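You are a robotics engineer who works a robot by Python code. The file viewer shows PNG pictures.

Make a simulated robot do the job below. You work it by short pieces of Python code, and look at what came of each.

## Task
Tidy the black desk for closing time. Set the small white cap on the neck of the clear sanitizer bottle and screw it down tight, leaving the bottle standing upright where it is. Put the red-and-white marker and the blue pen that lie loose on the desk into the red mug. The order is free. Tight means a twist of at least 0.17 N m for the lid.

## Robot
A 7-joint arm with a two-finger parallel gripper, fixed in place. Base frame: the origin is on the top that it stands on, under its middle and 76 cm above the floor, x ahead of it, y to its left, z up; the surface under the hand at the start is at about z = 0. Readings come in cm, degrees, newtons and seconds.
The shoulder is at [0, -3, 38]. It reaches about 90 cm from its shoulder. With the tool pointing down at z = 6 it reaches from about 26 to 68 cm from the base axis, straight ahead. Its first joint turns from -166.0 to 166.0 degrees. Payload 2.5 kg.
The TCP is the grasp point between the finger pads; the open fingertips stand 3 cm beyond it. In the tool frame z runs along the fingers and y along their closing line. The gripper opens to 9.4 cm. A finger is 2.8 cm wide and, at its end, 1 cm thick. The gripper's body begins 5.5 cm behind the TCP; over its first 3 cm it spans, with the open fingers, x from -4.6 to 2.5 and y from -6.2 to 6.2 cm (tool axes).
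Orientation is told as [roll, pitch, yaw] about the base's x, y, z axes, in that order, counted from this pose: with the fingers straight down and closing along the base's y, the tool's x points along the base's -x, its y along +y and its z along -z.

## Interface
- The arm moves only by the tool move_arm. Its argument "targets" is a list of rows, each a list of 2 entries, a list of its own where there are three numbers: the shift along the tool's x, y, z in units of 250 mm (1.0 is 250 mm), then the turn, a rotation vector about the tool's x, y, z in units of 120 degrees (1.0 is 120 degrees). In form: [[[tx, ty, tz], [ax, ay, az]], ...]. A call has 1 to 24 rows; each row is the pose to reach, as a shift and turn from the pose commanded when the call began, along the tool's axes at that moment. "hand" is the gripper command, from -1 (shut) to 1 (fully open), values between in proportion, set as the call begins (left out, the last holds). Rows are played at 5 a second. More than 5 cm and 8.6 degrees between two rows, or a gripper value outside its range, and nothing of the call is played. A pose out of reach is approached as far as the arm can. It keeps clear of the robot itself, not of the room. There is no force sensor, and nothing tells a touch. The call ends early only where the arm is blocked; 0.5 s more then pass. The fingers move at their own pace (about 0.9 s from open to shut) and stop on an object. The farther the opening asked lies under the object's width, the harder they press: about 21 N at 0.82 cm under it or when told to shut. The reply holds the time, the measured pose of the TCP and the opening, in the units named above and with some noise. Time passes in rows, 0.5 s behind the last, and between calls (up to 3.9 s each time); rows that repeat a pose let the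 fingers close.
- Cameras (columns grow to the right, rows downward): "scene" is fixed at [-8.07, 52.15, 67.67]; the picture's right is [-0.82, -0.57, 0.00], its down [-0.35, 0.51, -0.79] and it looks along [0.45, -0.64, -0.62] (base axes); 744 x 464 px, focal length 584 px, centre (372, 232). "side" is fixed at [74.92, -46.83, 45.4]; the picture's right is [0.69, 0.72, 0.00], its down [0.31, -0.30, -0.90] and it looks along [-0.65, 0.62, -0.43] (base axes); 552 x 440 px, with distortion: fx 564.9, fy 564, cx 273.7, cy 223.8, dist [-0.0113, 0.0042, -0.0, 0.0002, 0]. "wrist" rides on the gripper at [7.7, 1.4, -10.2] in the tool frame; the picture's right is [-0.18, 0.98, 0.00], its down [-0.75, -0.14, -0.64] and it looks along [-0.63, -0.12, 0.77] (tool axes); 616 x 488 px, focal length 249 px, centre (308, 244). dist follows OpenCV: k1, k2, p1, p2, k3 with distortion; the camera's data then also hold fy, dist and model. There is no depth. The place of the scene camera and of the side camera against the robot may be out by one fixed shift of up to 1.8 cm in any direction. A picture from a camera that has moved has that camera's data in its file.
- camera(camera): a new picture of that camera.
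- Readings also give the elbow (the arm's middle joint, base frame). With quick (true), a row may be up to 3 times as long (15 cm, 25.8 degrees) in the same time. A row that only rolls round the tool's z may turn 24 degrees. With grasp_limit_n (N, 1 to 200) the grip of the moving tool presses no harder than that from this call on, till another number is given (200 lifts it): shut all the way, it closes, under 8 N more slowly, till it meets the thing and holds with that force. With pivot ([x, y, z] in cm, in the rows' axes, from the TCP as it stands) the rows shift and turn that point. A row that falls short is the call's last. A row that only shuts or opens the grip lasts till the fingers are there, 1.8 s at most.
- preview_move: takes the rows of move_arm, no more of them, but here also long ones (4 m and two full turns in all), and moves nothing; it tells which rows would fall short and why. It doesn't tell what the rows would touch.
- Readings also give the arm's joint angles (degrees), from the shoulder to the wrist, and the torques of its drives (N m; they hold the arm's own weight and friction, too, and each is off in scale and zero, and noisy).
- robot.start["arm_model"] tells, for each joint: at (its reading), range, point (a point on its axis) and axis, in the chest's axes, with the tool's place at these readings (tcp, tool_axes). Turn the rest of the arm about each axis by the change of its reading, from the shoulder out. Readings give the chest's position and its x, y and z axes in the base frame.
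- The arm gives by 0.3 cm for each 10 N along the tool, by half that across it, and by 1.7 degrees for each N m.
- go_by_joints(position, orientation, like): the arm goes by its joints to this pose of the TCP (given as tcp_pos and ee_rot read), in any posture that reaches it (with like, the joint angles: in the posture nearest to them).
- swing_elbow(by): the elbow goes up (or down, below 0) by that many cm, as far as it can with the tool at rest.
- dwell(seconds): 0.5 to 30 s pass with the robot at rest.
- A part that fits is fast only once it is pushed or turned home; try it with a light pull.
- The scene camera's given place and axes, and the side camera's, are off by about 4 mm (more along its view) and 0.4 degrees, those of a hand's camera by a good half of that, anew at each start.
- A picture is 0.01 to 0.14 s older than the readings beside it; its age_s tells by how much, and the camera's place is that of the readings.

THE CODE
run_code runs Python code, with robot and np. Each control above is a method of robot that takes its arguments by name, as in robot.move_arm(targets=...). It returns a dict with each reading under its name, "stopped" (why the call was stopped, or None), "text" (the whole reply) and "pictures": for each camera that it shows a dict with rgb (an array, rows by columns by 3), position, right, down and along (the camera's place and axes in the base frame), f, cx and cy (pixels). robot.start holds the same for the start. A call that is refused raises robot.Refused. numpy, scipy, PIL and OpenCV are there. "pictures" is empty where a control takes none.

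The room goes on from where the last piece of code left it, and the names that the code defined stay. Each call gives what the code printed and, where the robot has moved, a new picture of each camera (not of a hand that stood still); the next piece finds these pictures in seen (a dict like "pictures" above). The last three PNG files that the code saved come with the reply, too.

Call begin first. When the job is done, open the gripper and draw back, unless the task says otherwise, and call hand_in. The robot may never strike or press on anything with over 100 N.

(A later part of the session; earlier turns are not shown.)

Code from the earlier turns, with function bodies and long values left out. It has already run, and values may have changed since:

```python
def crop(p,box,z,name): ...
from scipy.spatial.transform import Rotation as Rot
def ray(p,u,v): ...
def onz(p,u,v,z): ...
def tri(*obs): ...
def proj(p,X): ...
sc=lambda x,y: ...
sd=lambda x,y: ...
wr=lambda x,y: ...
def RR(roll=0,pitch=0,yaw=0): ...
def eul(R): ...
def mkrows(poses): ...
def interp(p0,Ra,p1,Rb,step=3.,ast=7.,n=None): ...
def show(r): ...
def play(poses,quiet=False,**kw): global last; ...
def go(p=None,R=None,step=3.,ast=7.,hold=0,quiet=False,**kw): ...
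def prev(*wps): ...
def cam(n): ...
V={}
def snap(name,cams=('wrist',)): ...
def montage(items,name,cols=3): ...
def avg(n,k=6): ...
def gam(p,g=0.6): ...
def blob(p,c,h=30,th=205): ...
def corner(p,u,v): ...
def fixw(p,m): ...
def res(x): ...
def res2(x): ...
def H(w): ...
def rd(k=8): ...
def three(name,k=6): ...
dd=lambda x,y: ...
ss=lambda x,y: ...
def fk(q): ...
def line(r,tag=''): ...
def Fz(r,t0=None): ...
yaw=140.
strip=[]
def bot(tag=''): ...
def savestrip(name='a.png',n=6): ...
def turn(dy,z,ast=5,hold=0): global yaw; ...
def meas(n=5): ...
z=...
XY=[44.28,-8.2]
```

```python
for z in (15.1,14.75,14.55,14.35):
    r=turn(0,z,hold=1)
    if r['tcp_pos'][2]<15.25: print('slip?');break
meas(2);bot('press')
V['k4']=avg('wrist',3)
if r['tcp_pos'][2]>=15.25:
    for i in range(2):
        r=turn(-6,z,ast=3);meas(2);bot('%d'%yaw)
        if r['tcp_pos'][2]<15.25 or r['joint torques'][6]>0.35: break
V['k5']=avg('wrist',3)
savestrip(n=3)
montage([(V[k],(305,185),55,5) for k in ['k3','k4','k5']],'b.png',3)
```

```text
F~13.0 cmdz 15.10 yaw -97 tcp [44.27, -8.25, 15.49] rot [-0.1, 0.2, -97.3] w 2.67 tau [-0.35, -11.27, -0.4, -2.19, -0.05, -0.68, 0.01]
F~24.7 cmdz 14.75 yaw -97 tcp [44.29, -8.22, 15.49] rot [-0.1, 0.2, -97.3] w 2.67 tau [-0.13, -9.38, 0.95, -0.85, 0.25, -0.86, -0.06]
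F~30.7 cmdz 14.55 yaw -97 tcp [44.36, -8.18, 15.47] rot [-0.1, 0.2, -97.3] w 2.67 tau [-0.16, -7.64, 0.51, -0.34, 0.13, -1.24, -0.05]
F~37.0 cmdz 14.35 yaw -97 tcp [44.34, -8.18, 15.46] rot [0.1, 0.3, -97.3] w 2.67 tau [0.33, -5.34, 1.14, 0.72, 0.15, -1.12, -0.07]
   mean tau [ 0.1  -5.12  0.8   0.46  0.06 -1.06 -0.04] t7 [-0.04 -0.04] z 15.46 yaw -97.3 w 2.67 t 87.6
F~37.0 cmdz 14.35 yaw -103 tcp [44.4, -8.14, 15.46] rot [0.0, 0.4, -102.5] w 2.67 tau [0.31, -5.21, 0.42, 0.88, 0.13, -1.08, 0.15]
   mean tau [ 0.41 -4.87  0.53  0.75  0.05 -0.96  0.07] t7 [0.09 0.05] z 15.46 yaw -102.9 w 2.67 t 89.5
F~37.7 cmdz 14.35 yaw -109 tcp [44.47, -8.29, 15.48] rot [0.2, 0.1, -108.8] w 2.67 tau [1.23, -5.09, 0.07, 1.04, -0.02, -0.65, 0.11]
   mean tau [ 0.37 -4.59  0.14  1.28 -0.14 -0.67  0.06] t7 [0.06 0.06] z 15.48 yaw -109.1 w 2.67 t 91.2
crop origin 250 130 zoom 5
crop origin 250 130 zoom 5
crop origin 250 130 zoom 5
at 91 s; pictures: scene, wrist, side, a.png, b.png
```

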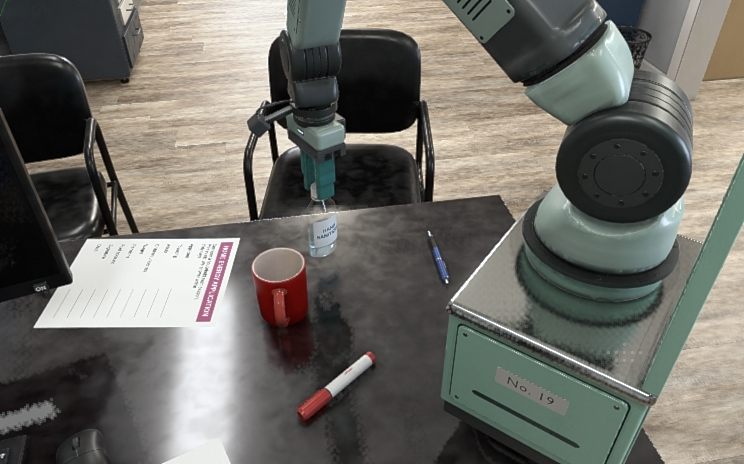

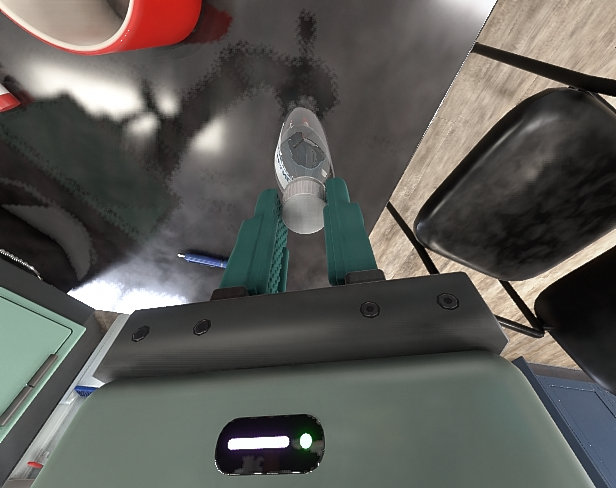

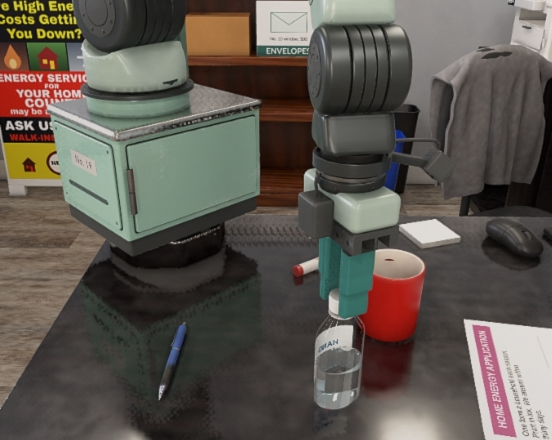

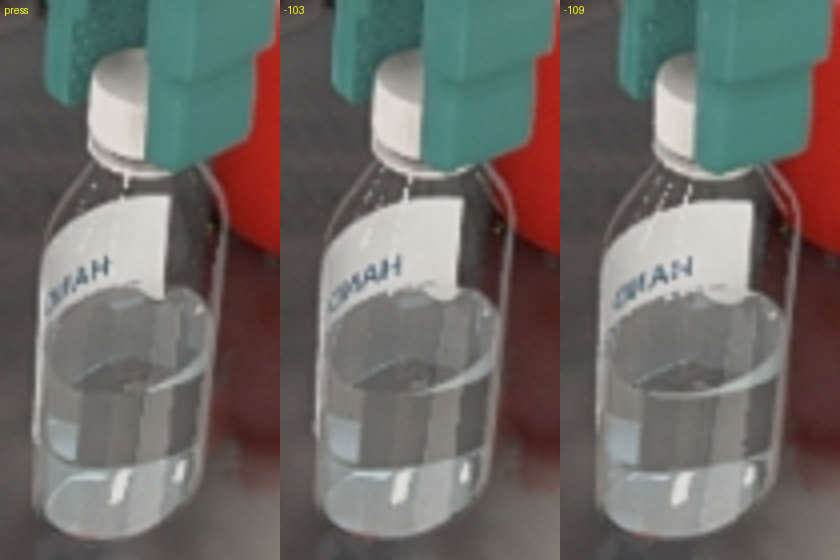

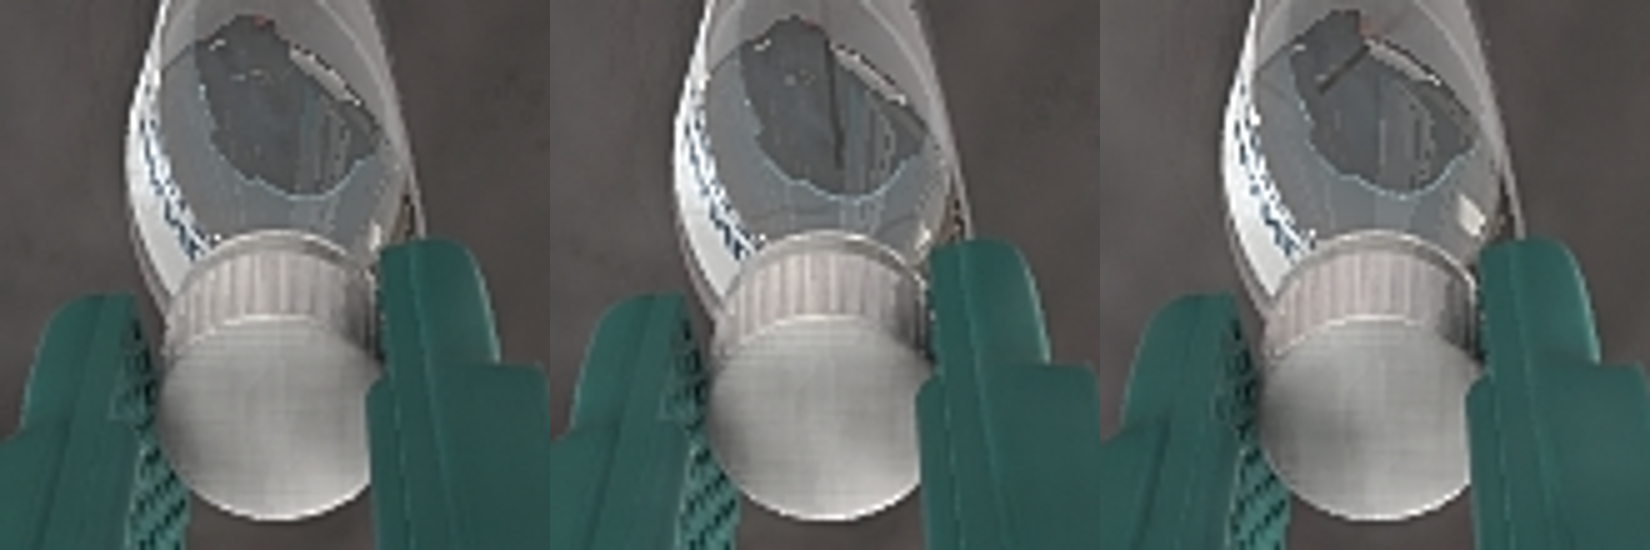

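```python
def wrench(q,dt,zc=0.0):
    _,Jv,Jw=fk(q); J=np.hstack([Jv,Jw]); sg=np.array([.3,.4,.3,.25,.06,.06,.03])
    A=np.vstack([J/sg[:,None],np.diag([0,0,0,1/.4,1/.4,0])]);b=np.r_[dt/sg,np.zeros(6)]
    w=np.linalg.lstsq(A,b,rcond=None)[0]
    return w  # wrench that the tool exerts on the thing
q=last['joint angles'];print(q)
print(np.hstack(fk(q)[1:]))
base=np.array([-0.1,-17.0,-1.0,-3.4,-0.12,-0.1,-0.01])
print(wrench(q,np.array([0.15,-5.2,0.9,0.55,0.09,-1.08,-0.05])-base))
print(wrench(q,np.array([0.41,-4.87,0.53,0.75,0.05,-0.96,0.07])-base))
print(wrench(q,np.array([0.5,-4.7,0.14,1.2,-0.1,-0.67,0.06])-base))
b2=np.array([0.12,-16.3,-1.98,-2.7,-0.15,-0.1,-0.02]);q2=[-16.7, 45.2, -30.5, 112.5, 41.1, 33.4, 100.0]
for t in ([-0.16,-8.97,0.12,-0.37,0.15,-0.49,0.07],[-0.75,-8.98,0.87,0.01,0.25,-0.19,0.06],[-0.49,-8.83,0.71,0.58,0.1,-0.01,0.04]): print(wrench(q2,np.array(t)-b2))
```

```text
[-11.2, 43.4, -23.0, 112.1, 31.9, 30.6, 74.7]
[[-0.05 -0.45 -0.    0.    0.   -1.  ]
 [-0.22 -0.04 -0.43 -0.19  0.98  0.  ]
 [ 0.01  0.48 -0.09  0.67  0.13  0.73]
 [-0.47  0.   -0.17  0.1   0.96 -0.27]
 [ 0.06  0.09  0.    0.42 -0.28 -0.86]
 [-0.17  0.11 -0.    0.56  0.83  0.  ]
 [-0.    0.   -0.    0.    0.   -1.  ]]
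[  1.8   -1.34 -30.19   0.06  -0.67   0.03]
[  1.73  -1.78 -30.12  -0.01  -0.44  -0.09]
[  0.7   -2.14 -29.25  -0.01  -0.26  -0.08]
[  1.58   0.19 -19.07  -0.02  -0.22  -0.09]
[  0.61   1.68 -19.15   0.02  -0.32  -0.09]
[ -0.72   1.28 -18.74   0.05  -0.3   -0.07]
at 91 s; pictures: none, as the robot has not moved
```

```python
for z in (14.8,15.2,15.5): r=turn(0,z)
turn(17,15.5,ast=4,hold=1)
turn(0,15.45,hold=1)
V['k6']=avg('wrist',4);bot('held')
go(hand=H(5.0),hold=4);bot('free')
V['k7']=avg('wrist',4)
yaw=10.
go(XY+[15.5],RR(0,0,yaw),ast=10,hold=3);bot('y10')
V['k8']=avg('wrist',4)
savestrip(n=3)
montage([(V[k],(305,185),55,5) for k in ['k6','k7','k8']],'b.png',3)
```

```text
F~22.7 cmdz 14.80 yaw -109 tcp [44.45, -8.3, 15.48] rot [0.1, 0.1, -109.1] w 2.67 tau [0.57, -9.91, -1.1, 0.14, -0.45, -0.25, 0.01]
F~9.7 cmdz 15.20 yaw -109 tcp [44.42, -8.29, 15.49] rot [0.2, 0.1, -109.1] w 2.67 tau [0.14, -12.96, -1.37, -0.47, -0.41, 0.06, 0.02]
F~1.3 cmdz 15.50 yaw -109 tcp [44.44, -8.17, 15.54] rot [0.1, 0.0, -109.1] w 2.67 tau [-0.03, -15.64, -1.66, -1.68, -0.32, 0.2, -0.03]
F~-0.7 cmdz 15.50 yaw -92 tcp [44.4, -8.15, 15.48] rot [-0.1, -0.2, -92.1] w 2.67 tau [0.01, -16.77, -0.92, -3.31, 0.04, -0.03, -0.03]
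F~0.7 cmdz 15.45 yaw -92 tcp [44.4, -8.16, 15.47] rot [-0.1, -0.2, -92.2] w 2.67 tau [0.33, -16.35, -0.48, -2.87, 0.04, -0.2, -0.08]
t 96.0 tcp [44.25, -8.33, 15.34] rot [-0.1, -0.2, -92.2] w 4.94 | cmd [44.28 -8.2  15.45] [  0.   0. -92.] stopped None
   q [-8.4, 42.6, -19.2, 112.4, 26.6, 29.4, 62.5] tau [-0.22, -16.97, -1.17, -3.29, -0.1, -0.05, -0.04]
t 98.9 tcp [44.31, -8.19, 15.52] rot [-0.1, -0.2, 9.7] w 4.94 | cmd [44.28 -8.2  15.5 ] [ 0.  0. 10.] stopped None
   q [10.6, 40.9, 5.0, 112.7, -7.4, 26.6, -10.0] tau [-0.29, -16.93, 1.19, -3.28, 0.0, -0.05, 0.02]
crop origin 250 130 zoom 5
crop origin 250 130 zoom 5
crop origin 250 130 zoom 5
at 99 s; pictures: scene, wrist, side, a.png, b.png
```

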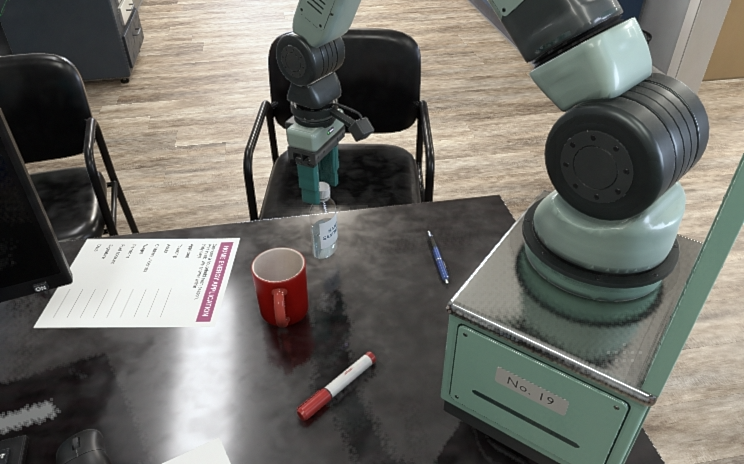

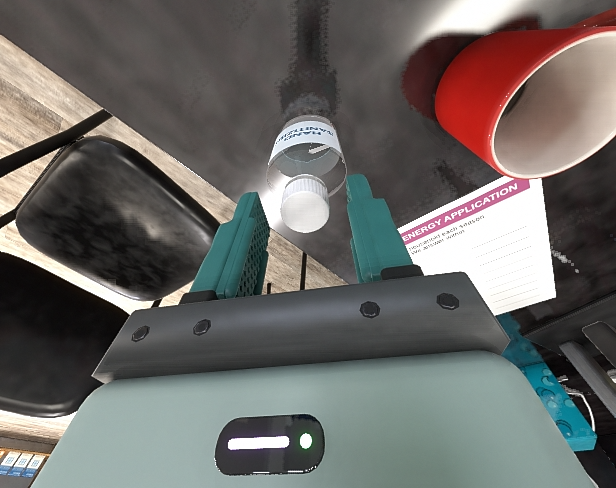

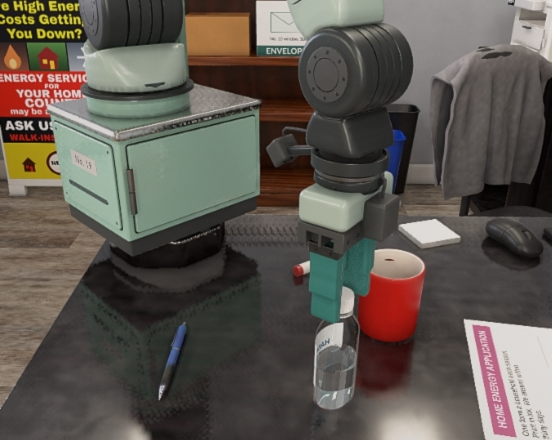

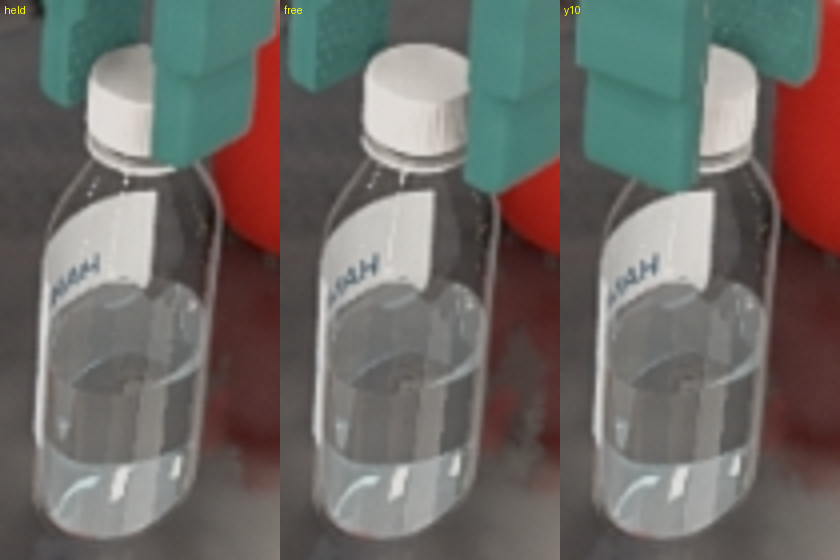

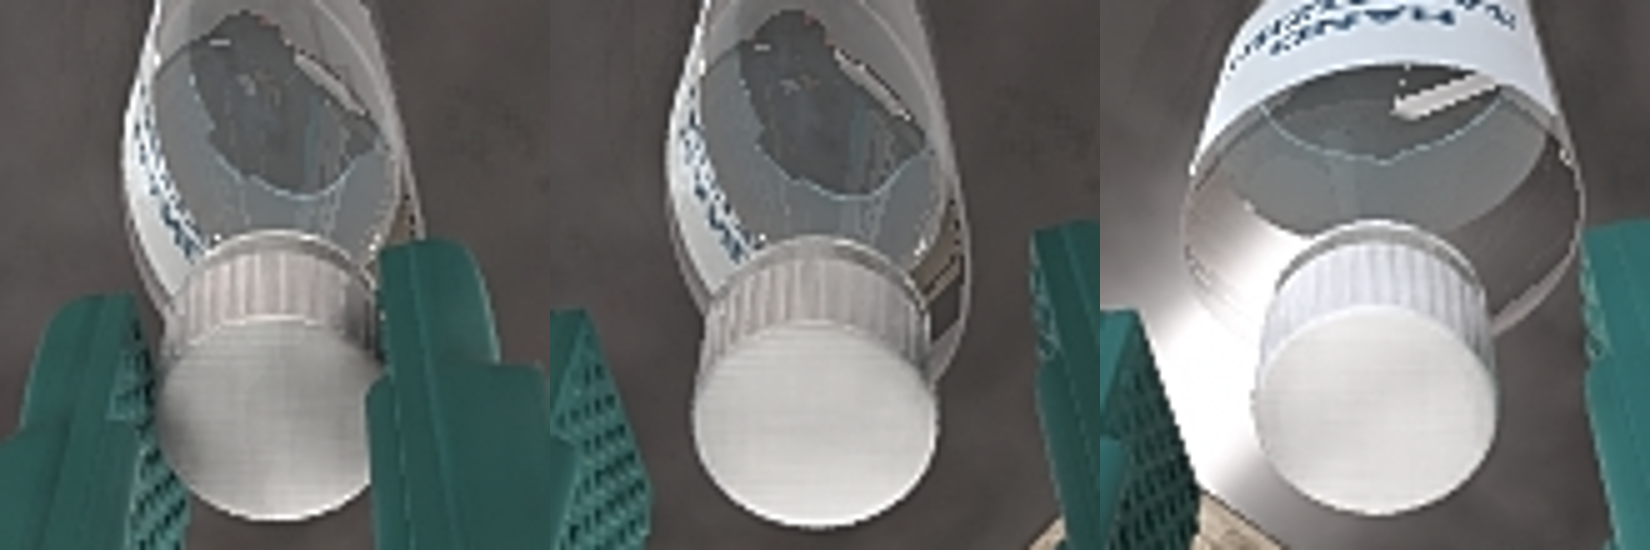

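```python
XY=[44.2,-8.2]
turn(0,15.5,hold=1)
def mt(n=6):
    rs=[robot.dwell(seconds=0.5) for _ in range(n)]
    T=np.array([r['joint torques'] for r in rs]).mean(0)
    print('   tau',T,'tcp',np.mean([r['tcp_pos'] for r in rs],0),'rot',np.mean([r['ee_rot'] for r in rs],0),'t',rs[-1]['t'])
    return T,rs[-1]['joint angles']
T0,q=mt()
go(hand=-1,hold=5)
T1,q=mt(4)
def cop(T,q,base):
    w=wrench(q,T-base); Mb=w[3:]+np.cross([0,0,.155],w[:3])
    print('   wrench',w,'CoP cm',np.array([Mb[1],-Mb[0]])/(-w[2])*100)
for z in (15.0,14.5):
    turn(0,z,hold=0);T,q=mt(4);cop(T,q,T0)
print(np.hstack(fk(q)[1:]))
```

```text
F~-7.0 cmdz 15.50 yaw 10 tcp [44.17, -8.28, 15.29] rot [-0.1, -0.2, 9.7] w 4.94 tau [0.17, -17.44, 1.46, -3.06, -0.11, -0.12, -0.07]
   tau [ -0.22 -16.96   1.37  -3.32  -0.09  -0.06  -0.03] tcp [44.17 -8.28 15.3 ] rot [-0.1  -0.2   9.73] t 102.5
t 104.2 tcp [44.17, -8.28, 15.3] rot [-0.1, -0.3, 9.8] w 2.69 | cmd [44.2 -8.2 15.5] [ 0.  0. 10.] stopped None
   q [10.7, 40.8, 5.0, 112.8, -7.4, 26.5, -10.0] tau [-0.2, -17.11, 1.24, -3.24, -0.11, -0.02, -0.03]
   tau [ -0.01 -17.01   1.17  -3.34  -0.13  -0.06  -0.04] tcp [44.17 -8.28 15.3 ] rot [ 0.  -0.2  9.7] t 106.3
F~9.7 cmdz 15.00 yaw 10 tcp [44.21, -8.26, 15.29] rot [-0.1, -0.1, 9.8] w 2.69 tau [-0.22, -11.94, 0.66, -2.16, -0.24, -0.45, 0.02]
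   tau [  0.06 -13.12   0.83  -2.17  -0.17  -0.44  -0.04] tcp [44.21 -8.26 15.29] rot [-0.1 -0.1  9.8] t 108.7
   wrench [ 0.82 -0.82 -9.76 -0.01 -0.21  0.01] CoP cm [-0.86 -1.19]
F~36.0 cmdz 14.50 yaw 10 tcp [44.21, -8.29, 15.58] rot [-0.1, -0.1, 9.8] w 2.69 tau [-0.76, -6.93, 0.52, -0.03, -0.23, -0.93, 0.03]
   tau [-0.13 -6.9   0.93 -0.21 -0.13 -0.8  -0.03] tcp [44.19 -8.28 15.58] rot [-0.2 -0.2  9.8] t 111.2
   wrench [  2.25  -0.36 -24.6   -0.04  -0.29  -0.01] CoP cm [ 0.23 -0.07]
[[-0.05 -0.44 -0.    0.    0.   -1.  ]
 [-0.22  0.04 -0.45  0.18  0.98  0.  ]
 [ 0.07  0.48  0.02  0.64 -0.12  0.76]
 [-0.47  0.07 -0.18  0.12  0.99  0.06]
 [ 0.    0.09 -0.    0.45 -0.   -0.89]
 [-0.2   0.   -0.    0.    1.   -0.  ]
 [-0.   -0.   -0.    0.   -0.   -1.  ]]
at 111 s; pictures: scene, wrist, side
```

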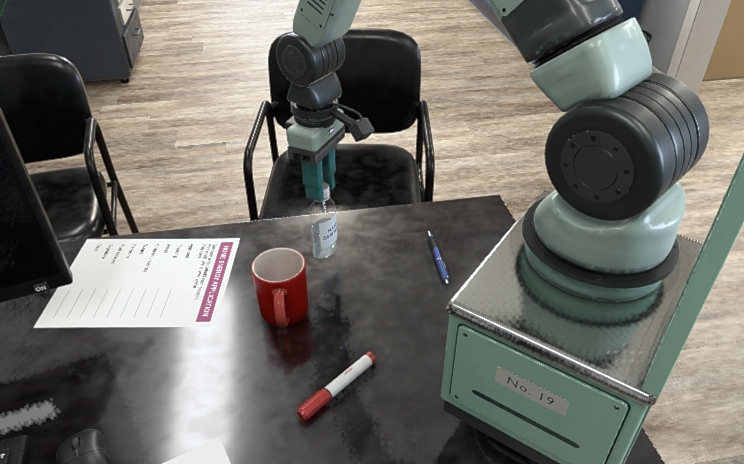

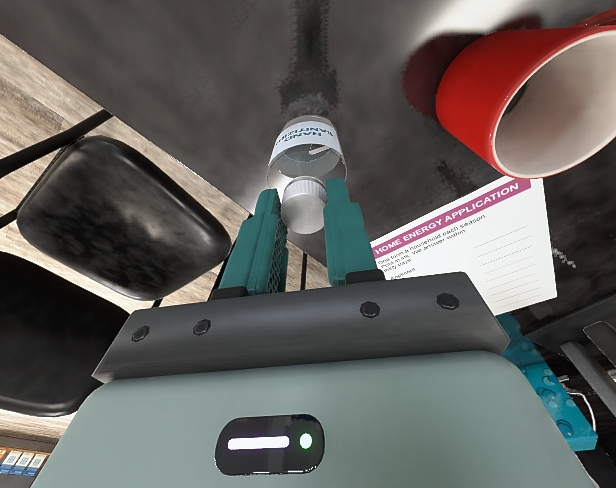

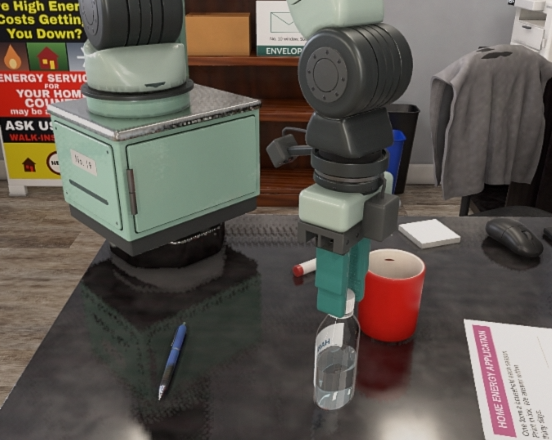

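```python
z=14.2
turn(0,z);T,q=mt(2);cop(T,q,T0);bot('pr')
V['k9']=avg('wrist',3)
for i in range(3):
    r=turn(-4,z,ast=4);cop(np.array(r['joint torques']),r['joint angles'],T0);meas(2);bot('%d'%yaw)
    if r['joint torques'][6]>0.33: break
V['k10']=avg('wrist',3)
savestrip(n=4)
montage([(V[k],(305,170),70,5) for k in ['k9','k10']],'b.png',3)
```

```text
F~38.7 cmdz 14.20 yaw 10 tcp [44.36, -8.25, 15.36] rot [-0.1, -0.2, 9.8] w 2.66 tau [-0.6, -3.07, 0.58, 1.12, -0.23, -1.08, 0.04]
   tau [-0.11 -3.67  0.51  0.97 -0.2  -0.95 -0.01] tcp [44.37 -8.23 15.35] rot [-0.2  -0.3   9.75] t 112.8
   wrench [  2.45  -0.62 -32.36  -0.17  -0.4   -0.02] CoP cm [-0.06  0.22]
F~38.0 cmdz 14.20 yaw 6 tcp [44.38, -8.21, 15.34] rot [-0.1, -0.4, 6.4] w 2.64 tau [0.69, -4.77, 0.22, 1.04, -0.13, -0.33, 0.1]
   wrench [  1.17  -1.65 -28.2   -0.01  -0.06  -0.13] CoP cm [ 0.42 -0.88]
   mean tau [ 0.4  -4.65  0.15  1.14 -0.21 -0.45  0.06] t7 [0.11 0.01] z 15.34 yaw 6.2 w 2.66 t 114.5
F~39.7 cmdz 14.20 yaw 2 tcp [44.45, -8.19, 15.39] rot [-0.1, -0.4, 2.4] w 2.66 tau [0.9, -5.12, -0.43, 1.33, -0.03, -0.55, 0.16]
   wrench [ -0.25  -2.4  -28.07   0.15  -0.54  -0.2 ] CoP cm [-2.07 -1.85]
   mean tau [ 0.52 -4.73 -0.24  1.17 -0.23 -0.41  0.07] t7 [0.09 0.04] z 15.39 yaw 2.0 w 2.66 t 116.0
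F~39.3 cmdz 14.20 yaw -2 tcp [44.46, -8.23, 15.38] rot [0.1, -0.3, -1.6] w 2.67 tau [0.42, -4.42, 0.45, 1.28, -0.03, -0.5, 0.11]
   wrench [  0.88  -1.24 -29.3    0.06  -0.27  -0.15] CoP cm [-0.45 -0.87]
   mean tau [ 0.56 -4.41 -0.43  2.   -0.33 -0.03  0.03] t7 [0.06 0.01] z 15.44 yaw -1.8 w 2.66 t 117.5
crop origin 235 100 zoom 5
crop origin 235 100 zoom 5
at 118 s; pictures: scene, wrist, side, a.png, b.png
```

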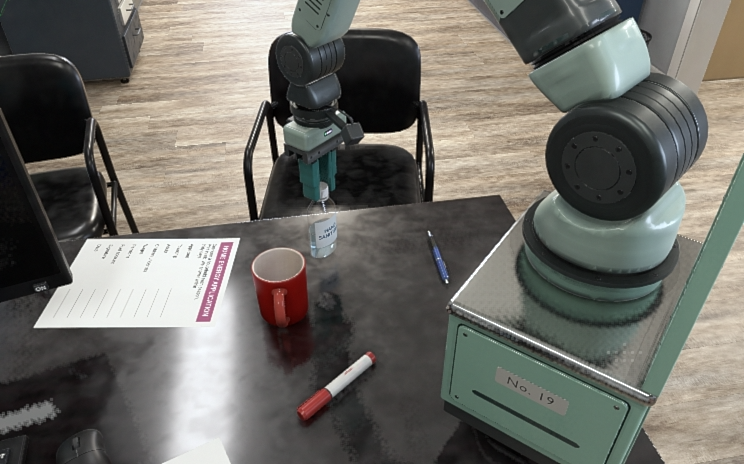

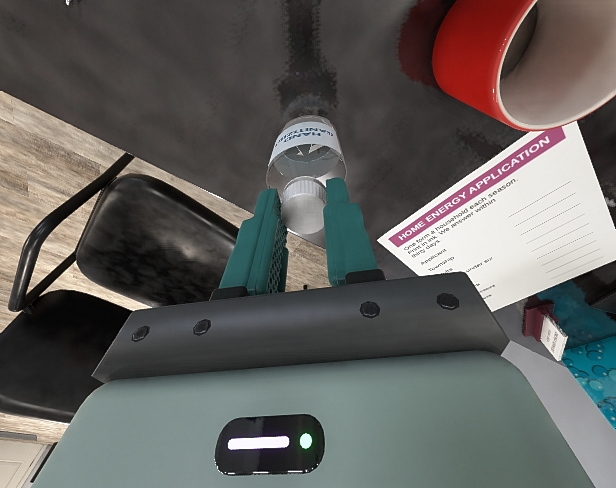

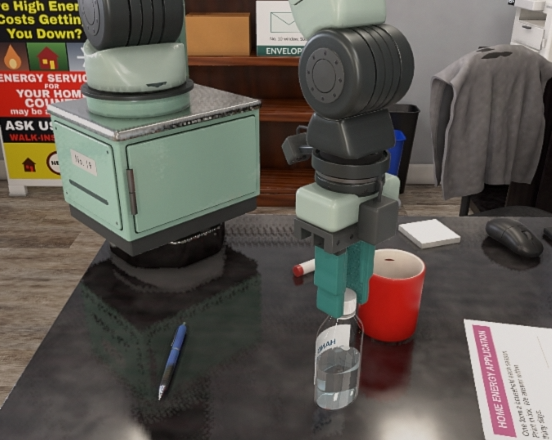

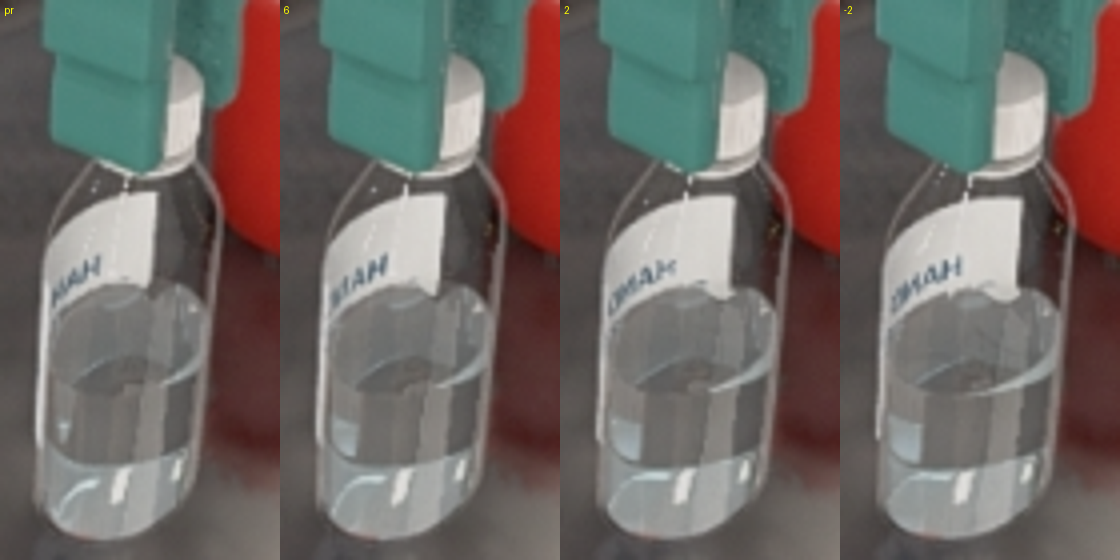

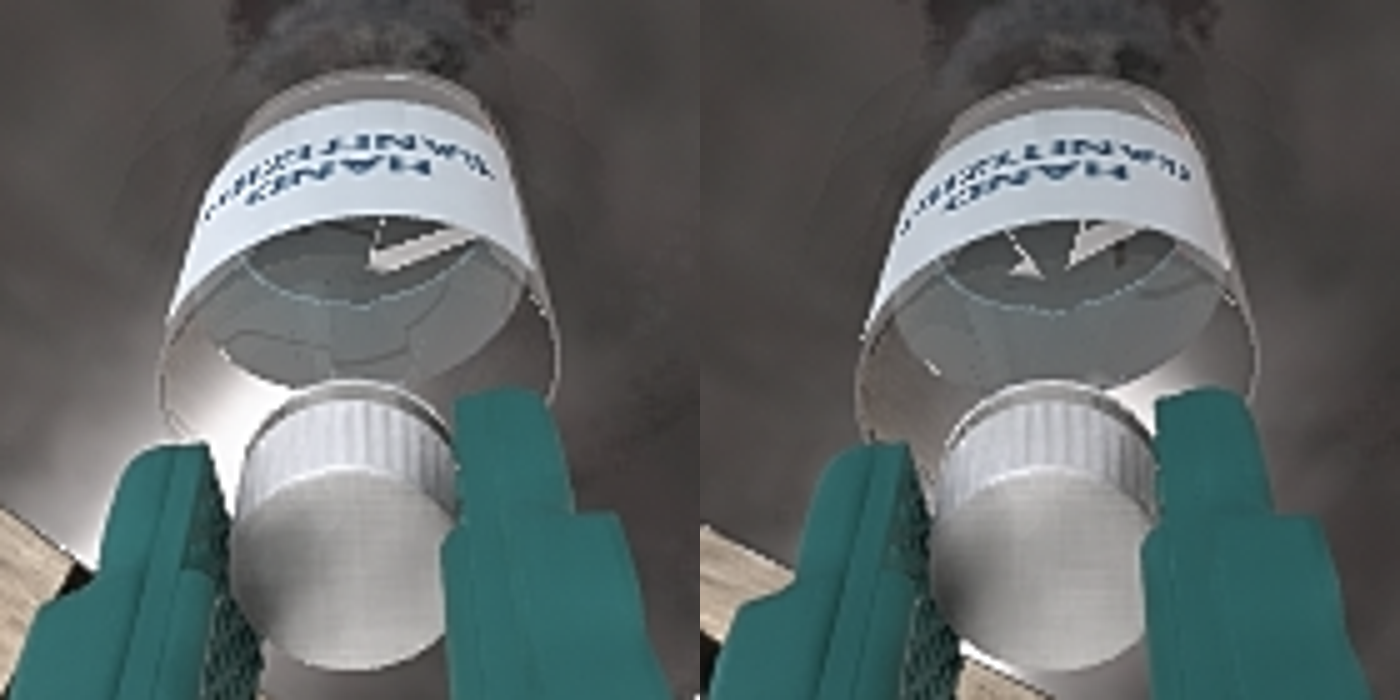

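```python
XY=[44.25,-8.2]
for z in (14.7,15.1,15.45): r=turn(0,z)
go(hand=H(4.5),hold=3)
turn(0,15.45,hold=1)
V['m0']=avg('wrist',4)
montage([(V[k],(305,195),40,7) for k in ['k6','k8','m0']],'b.png',3)
```

```text
F~25.0 cmdz 14.70 yaw -2 tcp [44.41, -8.34, 15.45] rot [0.3, -0.5, -1.8] w 2.66 tau [1.75, -9.61, -0.24, 1.13, -0.31, 0.34, -0.05]
F~12.0 cmdz 15.10 yaw -2 tcp [44.41, -8.32, 15.46] rot [0.2, -0.5, -1.8] w 2.66 tau [0.36, -13.76, 0.03, -0.69, -0.28, 0.56, -0.01]
F~-2.3 cmdz 15.45 yaw -2 tcp [44.13, -8.17, 15.38] rot [0.1, 0.2, -1.9] w 2.66 tau [-0.17, -16.48, 0.93, -3.36, -0.12, 0.07, -0.01]
t 120.0 tcp [44.13, -8.16, 15.38] rot [0.1, 0.3, -1.9] w 4.46 | cmd [44.25 -8.2  15.45] [ 0.  0. -2.] stopped None
   q [8.6, 40.9, 2.3, 112.4, -3.1, 26.9, -2.2] tau [0.07, -17.17, 1.05, -3.32, -0.11, -0.07, -0.05]
F~-2.3 cmdz 15.45 yaw -2 tcp [44.13, -8.16, 15.38] rot [0.1, 0.3, -1.9] w 4.46 tau [-0.23, -17.25, 1.08, -3.27, -0.1, -0.04, -0.02]
crop origin 265 155 zoom 7
crop origin 265 155 zoom 7
crop origin 265 155 zoom 7
at 121 s; pictures: scene, wrist, side, b.png
```

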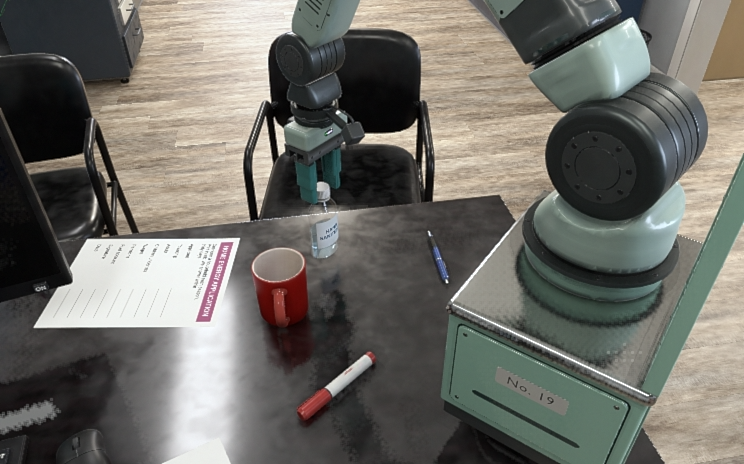

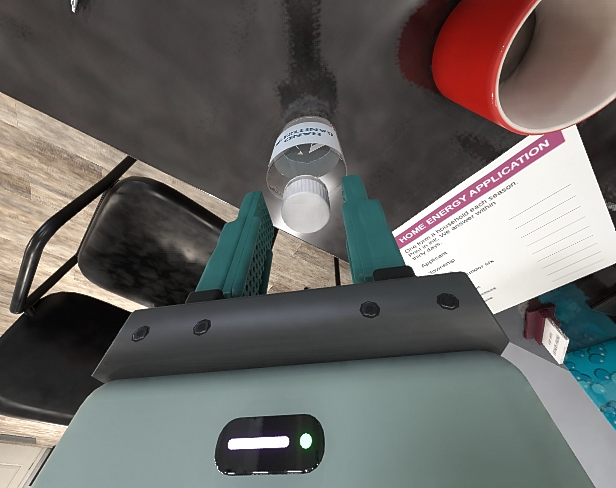

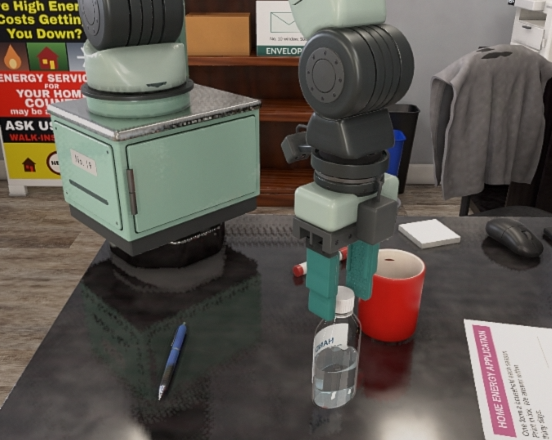

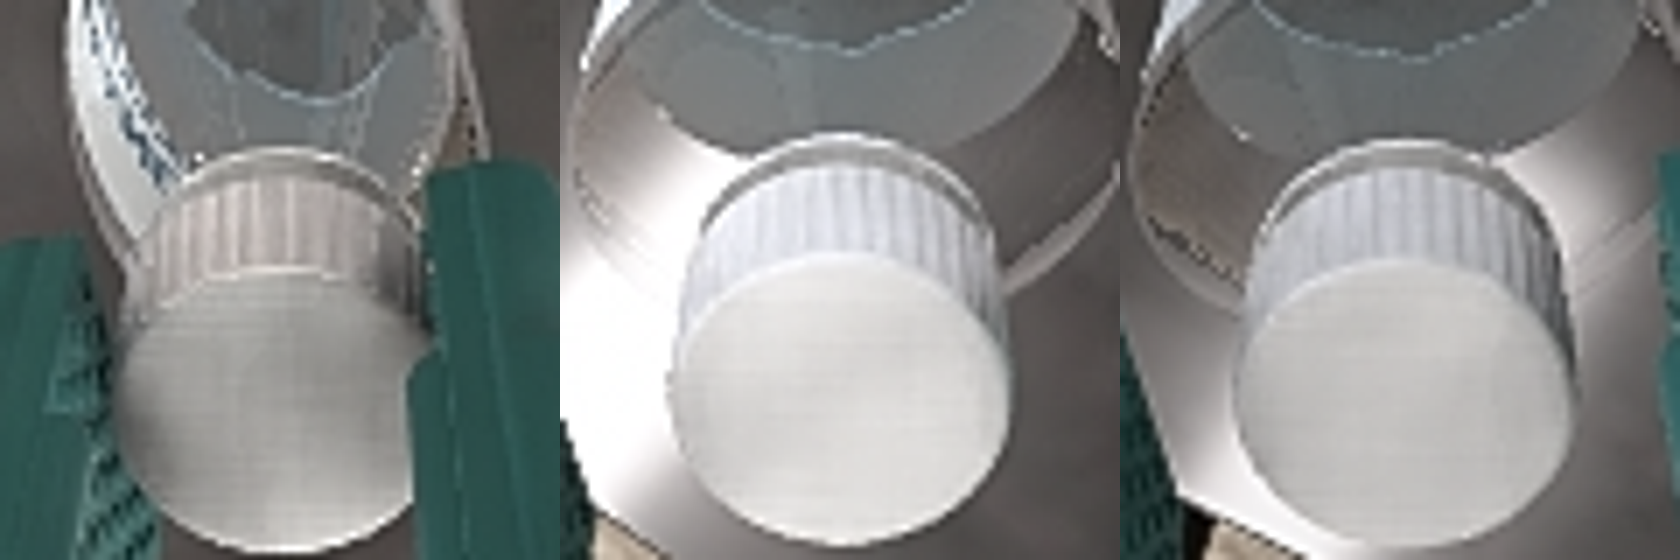

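```python
XY=[44.23,-8.12]
turn(0,15.45,hold=1)
T0,q=mt(6)
go(hand=-1,hold=5)
T1,q=mt(4)
base_xy=np.array(XY)
z=15.45
for z in (15.15,14.85,14.55,14.25):
    N=(15.45-z)*26
    XY=list(base_xy+np.array([-0.0055*N,0.0006*N]))
    turn(0,z);T,q=mt(3);print('   d',T-T0, XY)
```

```text
F~-3.0 cmdz 15.45 yaw -2 tcp [44.26, -8.08, 15.36] rot [0.1, 0.3, -1.9] w 4.46 tau [-0.3, -17.18, 0.9, -2.97, -0.05, -0.14, -0.01]
   tau [ -0.17 -16.98   1.08  -3.23  -0.09  -0.05  -0.03] tcp [44.27 -8.09 15.37] rot [ 0.1  0.3 -1.9] t 124.1
t 125.8 tcp [44.27, -8.09, 15.37] rot [0.1, 0.3, -1.9] w 2.66 | cmd [44.23 -8.12 15.45] [ 0.  0. -2.] stopped None
   q [8.5, 40.9, 2.3, 112.6, -3.1, 26.8, -2.1] tau [-0.21, -16.96, 1.13, -3.37, -0.06, -0.05, -0.06]
   tau [ -0.21 -17.06   1.23  -3.34  -0.07  -0.06  -0.03] tcp [44.27 -8.09 15.37] rot [ 0.1  0.3 -1.9] t 127.9
F~7.0 cmdz 15.15 yaw -2 tcp [44.29, -8.1, 15.36] rot [0.1, 0.3, -1.9] w 2.66 tau [0.25, -12.72, 1.23, -2.42, -0.02, -0.37, -0.04]
   tau [ -0.25 -13.98   1.18  -2.34  -0.07  -0.33  -0.04] tcp [44.3  -8.1  15.36] rot [ 0.1  0.3 -1.9] t 129.7
   d [-0.08  3.    0.1   0.89  0.02 -0.28 -0.  ] [np.float64(44.187099999999994), np.float64(-8.115319999999999)]
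F~17.0 cmdz 14.85 yaw -2 tcp [44.31, -8.08, 15.36] rot [0.0, 0.3, -1.9] w 2.66 tau [-0.93, -9.69, 1.42, -1.55, 0.05, -0.56, -0.02]
   tau [ -0.76 -10.91   1.54  -1.37   0.06  -0.52  -0.02] tcp [44.31 -8.08 15.36] rot [ 0.   0.3 -1.9] t 131.6
   d [-0.59  6.07  0.46  1.85  0.15 -0.47  0.01] [np.float64(44.1442), np.float64(-8.11064)]
F~26.7 cmdz 14.55 yaw -2 tcp [44.3, -8.09, 15.35] rot [0.1, 0.2, -1.9] w 2.66 tau [-0.18, -6.46, 1.34, -0.35, -0.01, -0.57, -0.04]
   tau [-0.43 -7.85  1.22 -0.13 -0.04 -0.58 -0.04] tcp [44.31 -8.09 15.35] rot [ 0.1  0.2 -1.9] t 133.5
   d [-0.26  9.13  0.15  3.1   0.05 -0.53 -0.01] [np.float64(44.101299999999995), np.float64(-8.10596)]
F~36.7 cmdz 14.25 yaw -2 tcp [44.29, -8.09, 15.35] rot [0.1, -0.1, -1.8] w 2.66 tau [-0.09, -4.23, 1.27, 0.92, -0.01, -0.45, -0.07]
   tau [-0.51 -4.73  1.11  0.95 -0.05 -0.71 -0.02] tcp [44.3  -8.24 15.4 ] rot [ 0.1  -0.03 -1.8 ] t 135.8
   d [-0.34 12.25  0.03  4.18  0.04 -0.66  0.01] [np.float64(44.0584), np.float64(-8.10128)]
at 136 s; pictures: scene, wrist, side
```

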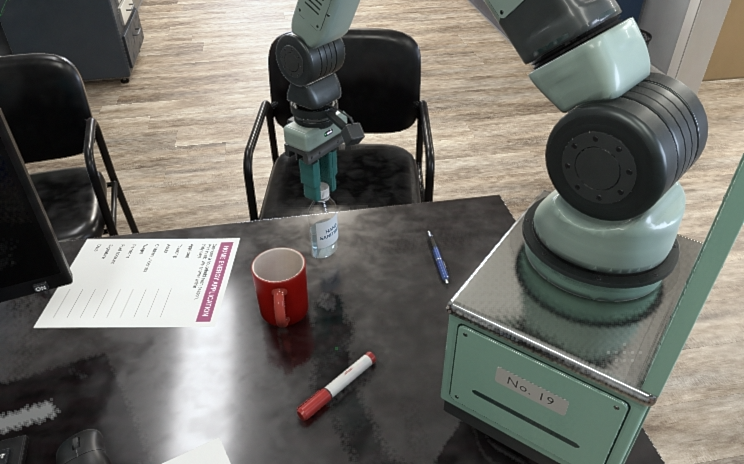

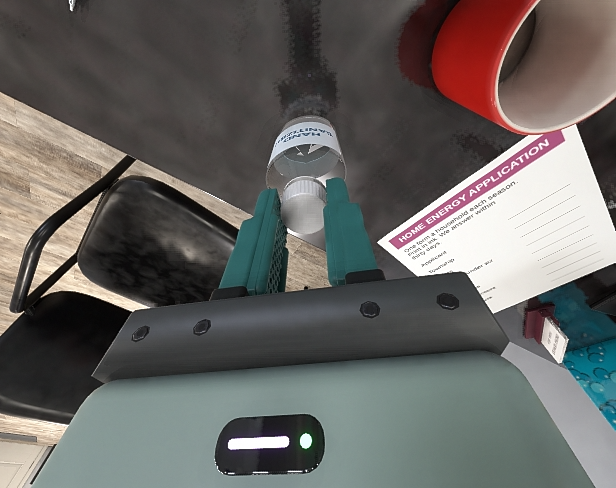

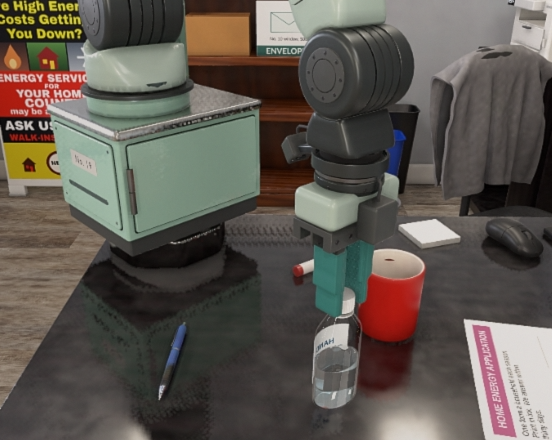

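```python
pit=0.3;rol=0.0
def turn(dy,z,ast=5,hold=0):
    global yaw
    yaw+=dy
    R=Rot.from_euler('xy',[rol,pit],degrees=True).as_matrix()@RR(0,0,yaw)
    r=go(list(XY)+[z],R,ast=ast,hold=hold,quiet=True);line(r);return r
turn(0,z);T,q=mt(3);print('   d',T-T0)
V['m1']=avg('wrist',4)
for i in range(5):
    r=turn(-1.5,z);cop(np.array(r['joint torques']),r['joint angles'],T0)
    if r['joint torques'][6]>0.33: break
meas(3)
V['m2']=avg('wrist',4)
montage([(V[k],(305,170),70,5) for k in ['m1','m2']],'b.png',3)
```

```text
cmdz 14.25 yaw -2 tcp [44.3, -8.24, 15.39] rot [0.1, -0.1, -1.8] w 2.66 tau [-0.4, -4.88, 1.13, 1.07, -0.01, -0.58, -0.02]
   tau [-0.59 -4.64  0.93  1.09 -0.07 -0.62 -0.01] tcp [44.31 -8.24 15.39] rot [ 0.1 -0.1 -1.8] t 137.5
   d [-0.42 12.34 -0.15  4.32  0.02 -0.57  0.02]
 cmdz 14.25 yaw -4 tcp [44.29, -8.21, 15.39] rot [-0.3, -0.1, -2.8] w 2.66 tau [-0.72, -4.79, 1.0, 1.94, 0.21, -0.41, 0.19]
   wrench [ -0.84   1.31 -28.45  -0.12  -0.54  -0.22] CoP cm [-2.34  1.13]
 cmdz 14.25 yaw -5 tcp [44.28, -8.22, 15.39] rot [-0.1, -0.2, -4.5] w 2.66 tau [-0.25, -4.76, 1.02, 1.88, 0.33, -0.27, 0.17]
   wrench [ -0.68   0.58 -28.09   0.32  -0.4   -0.21] CoP cm [-1.79 -0.82]
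 cmdz 14.25 yaw -7 tcp [44.3, -8.19, 15.38] rot [-0.2, -0.1, -6.1] w 2.66 tau [0.36, -4.73, 0.41, 1.87, 0.04, -0.29, 0.19]
   wrench [ -0.76  -0.68 -28.25  -0.06  -0.38  -0.22] CoP cm [-1.76 -0.17]
 cmdz 14.25 yaw -8 tcp [44.3, -8.25, 15.38] rot [0.1, -0.1, -7.6] w 2.67 tau [-0.06, -5.07, 0.32, 1.5, 0.1, -0.6, 0.14]
   wrench [ -0.21  -0.4  -28.32   0.06  -0.58  -0.18] CoP cm [-2.17 -0.42]
 cmdz 14.25 yaw -10 tcp [44.35, -8.06, 15.26] rot [0.0, -0.1, -8.8] w 2.67 tau [0.16, -4.4, 0.47, 1.74, 0.15, -0.1, 0.21]
   wrench [  0.09  -0.51 -28.41   0.1   -0.05  -0.25] CoP cm [-0.13 -0.62]
   mean tau [ 0.08 -4.5   0.51  1.98 -0.01 -0.15  0.11] t7 [0.14 0.13 0.06] z 15.26 yaw -9.2 w 2.67 t 141.2
crop origin 235 100 zoom 5
crop origin 235 100 zoom 5
at 141 s; pictures: scene, wrist, side, b.png
```

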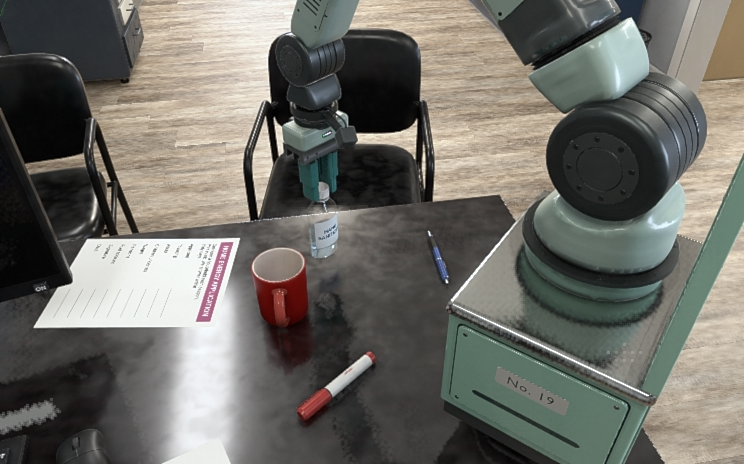

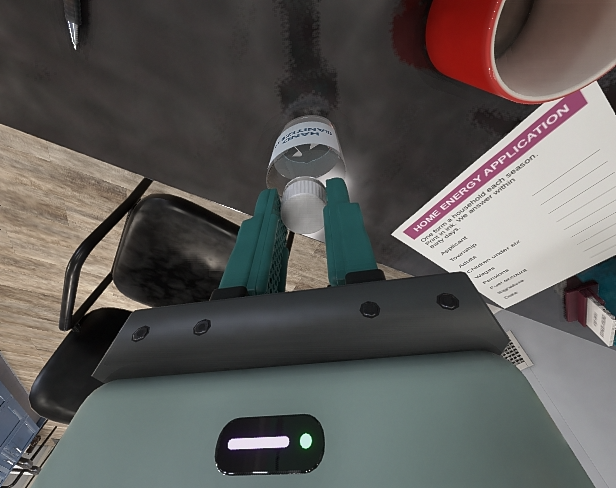

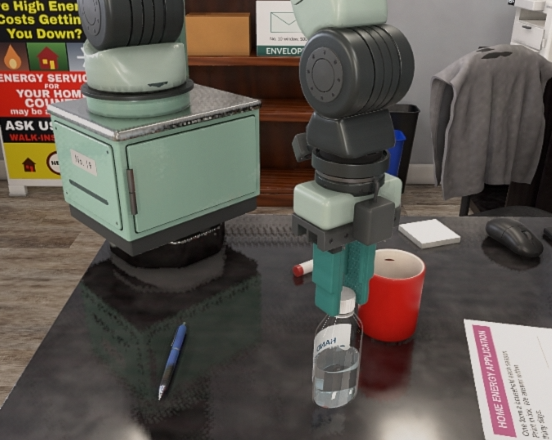

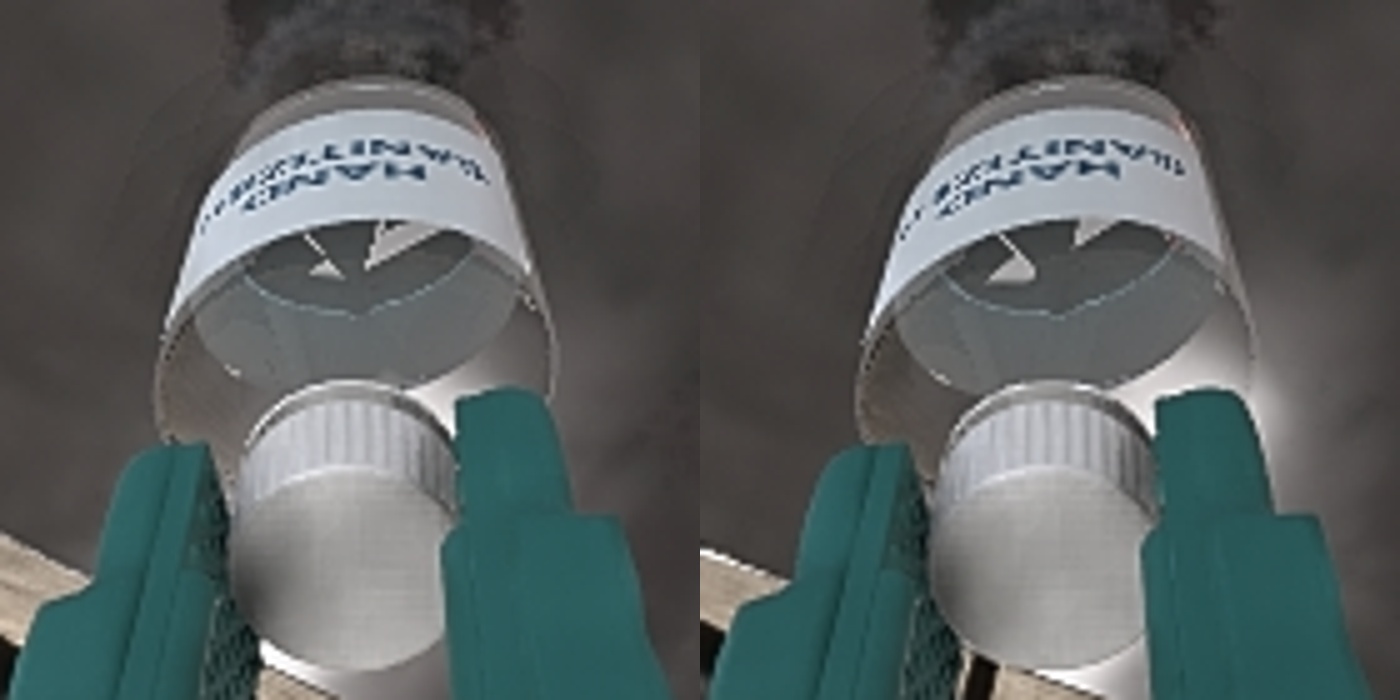

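```python
z=13.95;XY=[XY[0]-0.035,XY[1]+0.005];pit=0.38
r=turn(0,z);T,q=mt(2);print('   d',T-T0)
if r['tcp_pos'][2]>15.1:
  for i in range(6):
    r=turn(-1.5,z);cop(np.array(r['joint torques']),r['joint angles'],T0)
    if r['joint torques'][6]>0.33 or r['tcp_pos'][2]<15.1: break
meas(2)
V['m3']=avg('wrist',4);bot('end')
montage([(V[k],(305,170),70,4) for k in ['m1','m2','m3']],'b.png',3)
strip.append(strip[0]);savestrip(n=2)
```

```text
cmdz 13.95 yaw -10 tcp [44.4, -8.08, 15.25] rot [0.0, -0.1, -9.2] w 2.68 tau [0.31, -1.82, 0.39, 1.86, -0.09, -0.64, 0.04]
   tau [ 0.26 -2.54  0.46  2.19 -0.17 -0.59  0.01] tcp [44.4  -8.08 15.25] rot [-0.05 -0.15 -9.25] t 142.5
   d [ 0.43 14.44 -0.62  5.41 -0.08 -0.54  0.04]
 cmdz 13.95 yaw -11 tcp [44.38, -8.09, 15.22] rot [0.0, 0.0, -10.1] w 2.73 tau [0.0, -2.49, 0.01, 2.22, 0.12, -0.23, 0.2]
   wrench [  0.78  -0.84 -32.94   0.07  -0.01  -0.24] CoP cm [ 0.34 -0.61]
 cmdz 13.95 yaw -13 tcp [44.2, -8.11, 15.24] rot [0.1, -0.3, -12.0] w 2.69 tau [0.33, -3.64, 0.94, 2.8, 0.1, -0.1, 0.17]
   wrench [ -2.09  -0.17 -30.3    0.05  -0.49  -0.2 ] CoP cm [-2.67 -0.26]
 cmdz 13.95 yaw -14 tcp [44.24, -8.1, 15.24] rot [0.1, 0.0, -13.2] w 2.68 tau [-0.4, -3.39, 0.76, 2.61, 0.32, -0.23, 0.26]
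   wrench [ -1.22   0.6  -31.08   0.1   -0.46  -0.3 ] CoP cm [-2.07 -0.02]
 cmdz 13.95 yaw -16 tcp [44.29, -8.18, 15.28] rot [0.1, 0.1, -14.9] w 2.68 tau [0.57, -3.63, 0.51, 2.73, 0.08, -0.2, 0.1]
   wrench [ -2.05  -1.14 -30.46   0.27  -0.55  -0.14] CoP cm [-2.85 -1.47]
 cmdz 13.95 yaw -17 tcp [44.29, -8.15, 15.27] rot [-0.2, -0.1, -16.3] w 2.69 tau [-0.38, -2.93, 0.67, 1.97, 0.25, -0.28, 0.24]
   wrench [  0.98   0.07 -32.08   0.05  -0.03  -0.28] CoP cm [ 0.37 -0.13]
 cmdz 13.95 yaw -19 tcp [44.25, -8.18, 15.25] rot [0.2, -0.2, -17.6] w 2.69 tau [0.03, -3.27, 0.19, 2.73, 0.09, -0.06, 0.22]
   wrench [ -1.5   -0.56 -30.89  -0.05  -0.3   -0.26] CoP cm [-1.74 -0.14]
   mean tau [ 0.32 -3.25  0.24  2.67 -0.01  0.01  0.14] t7 [0.18 0.1 ] z 15.25 yaw -18.2 w 2.68 t 146.4
crop origin 235 100 zoom 4
crop origin 235 100 zoom 4
crop origin 235 100 zoom 4
at 146 s; pictures: scene, wrist, side, b.png, a.png
```

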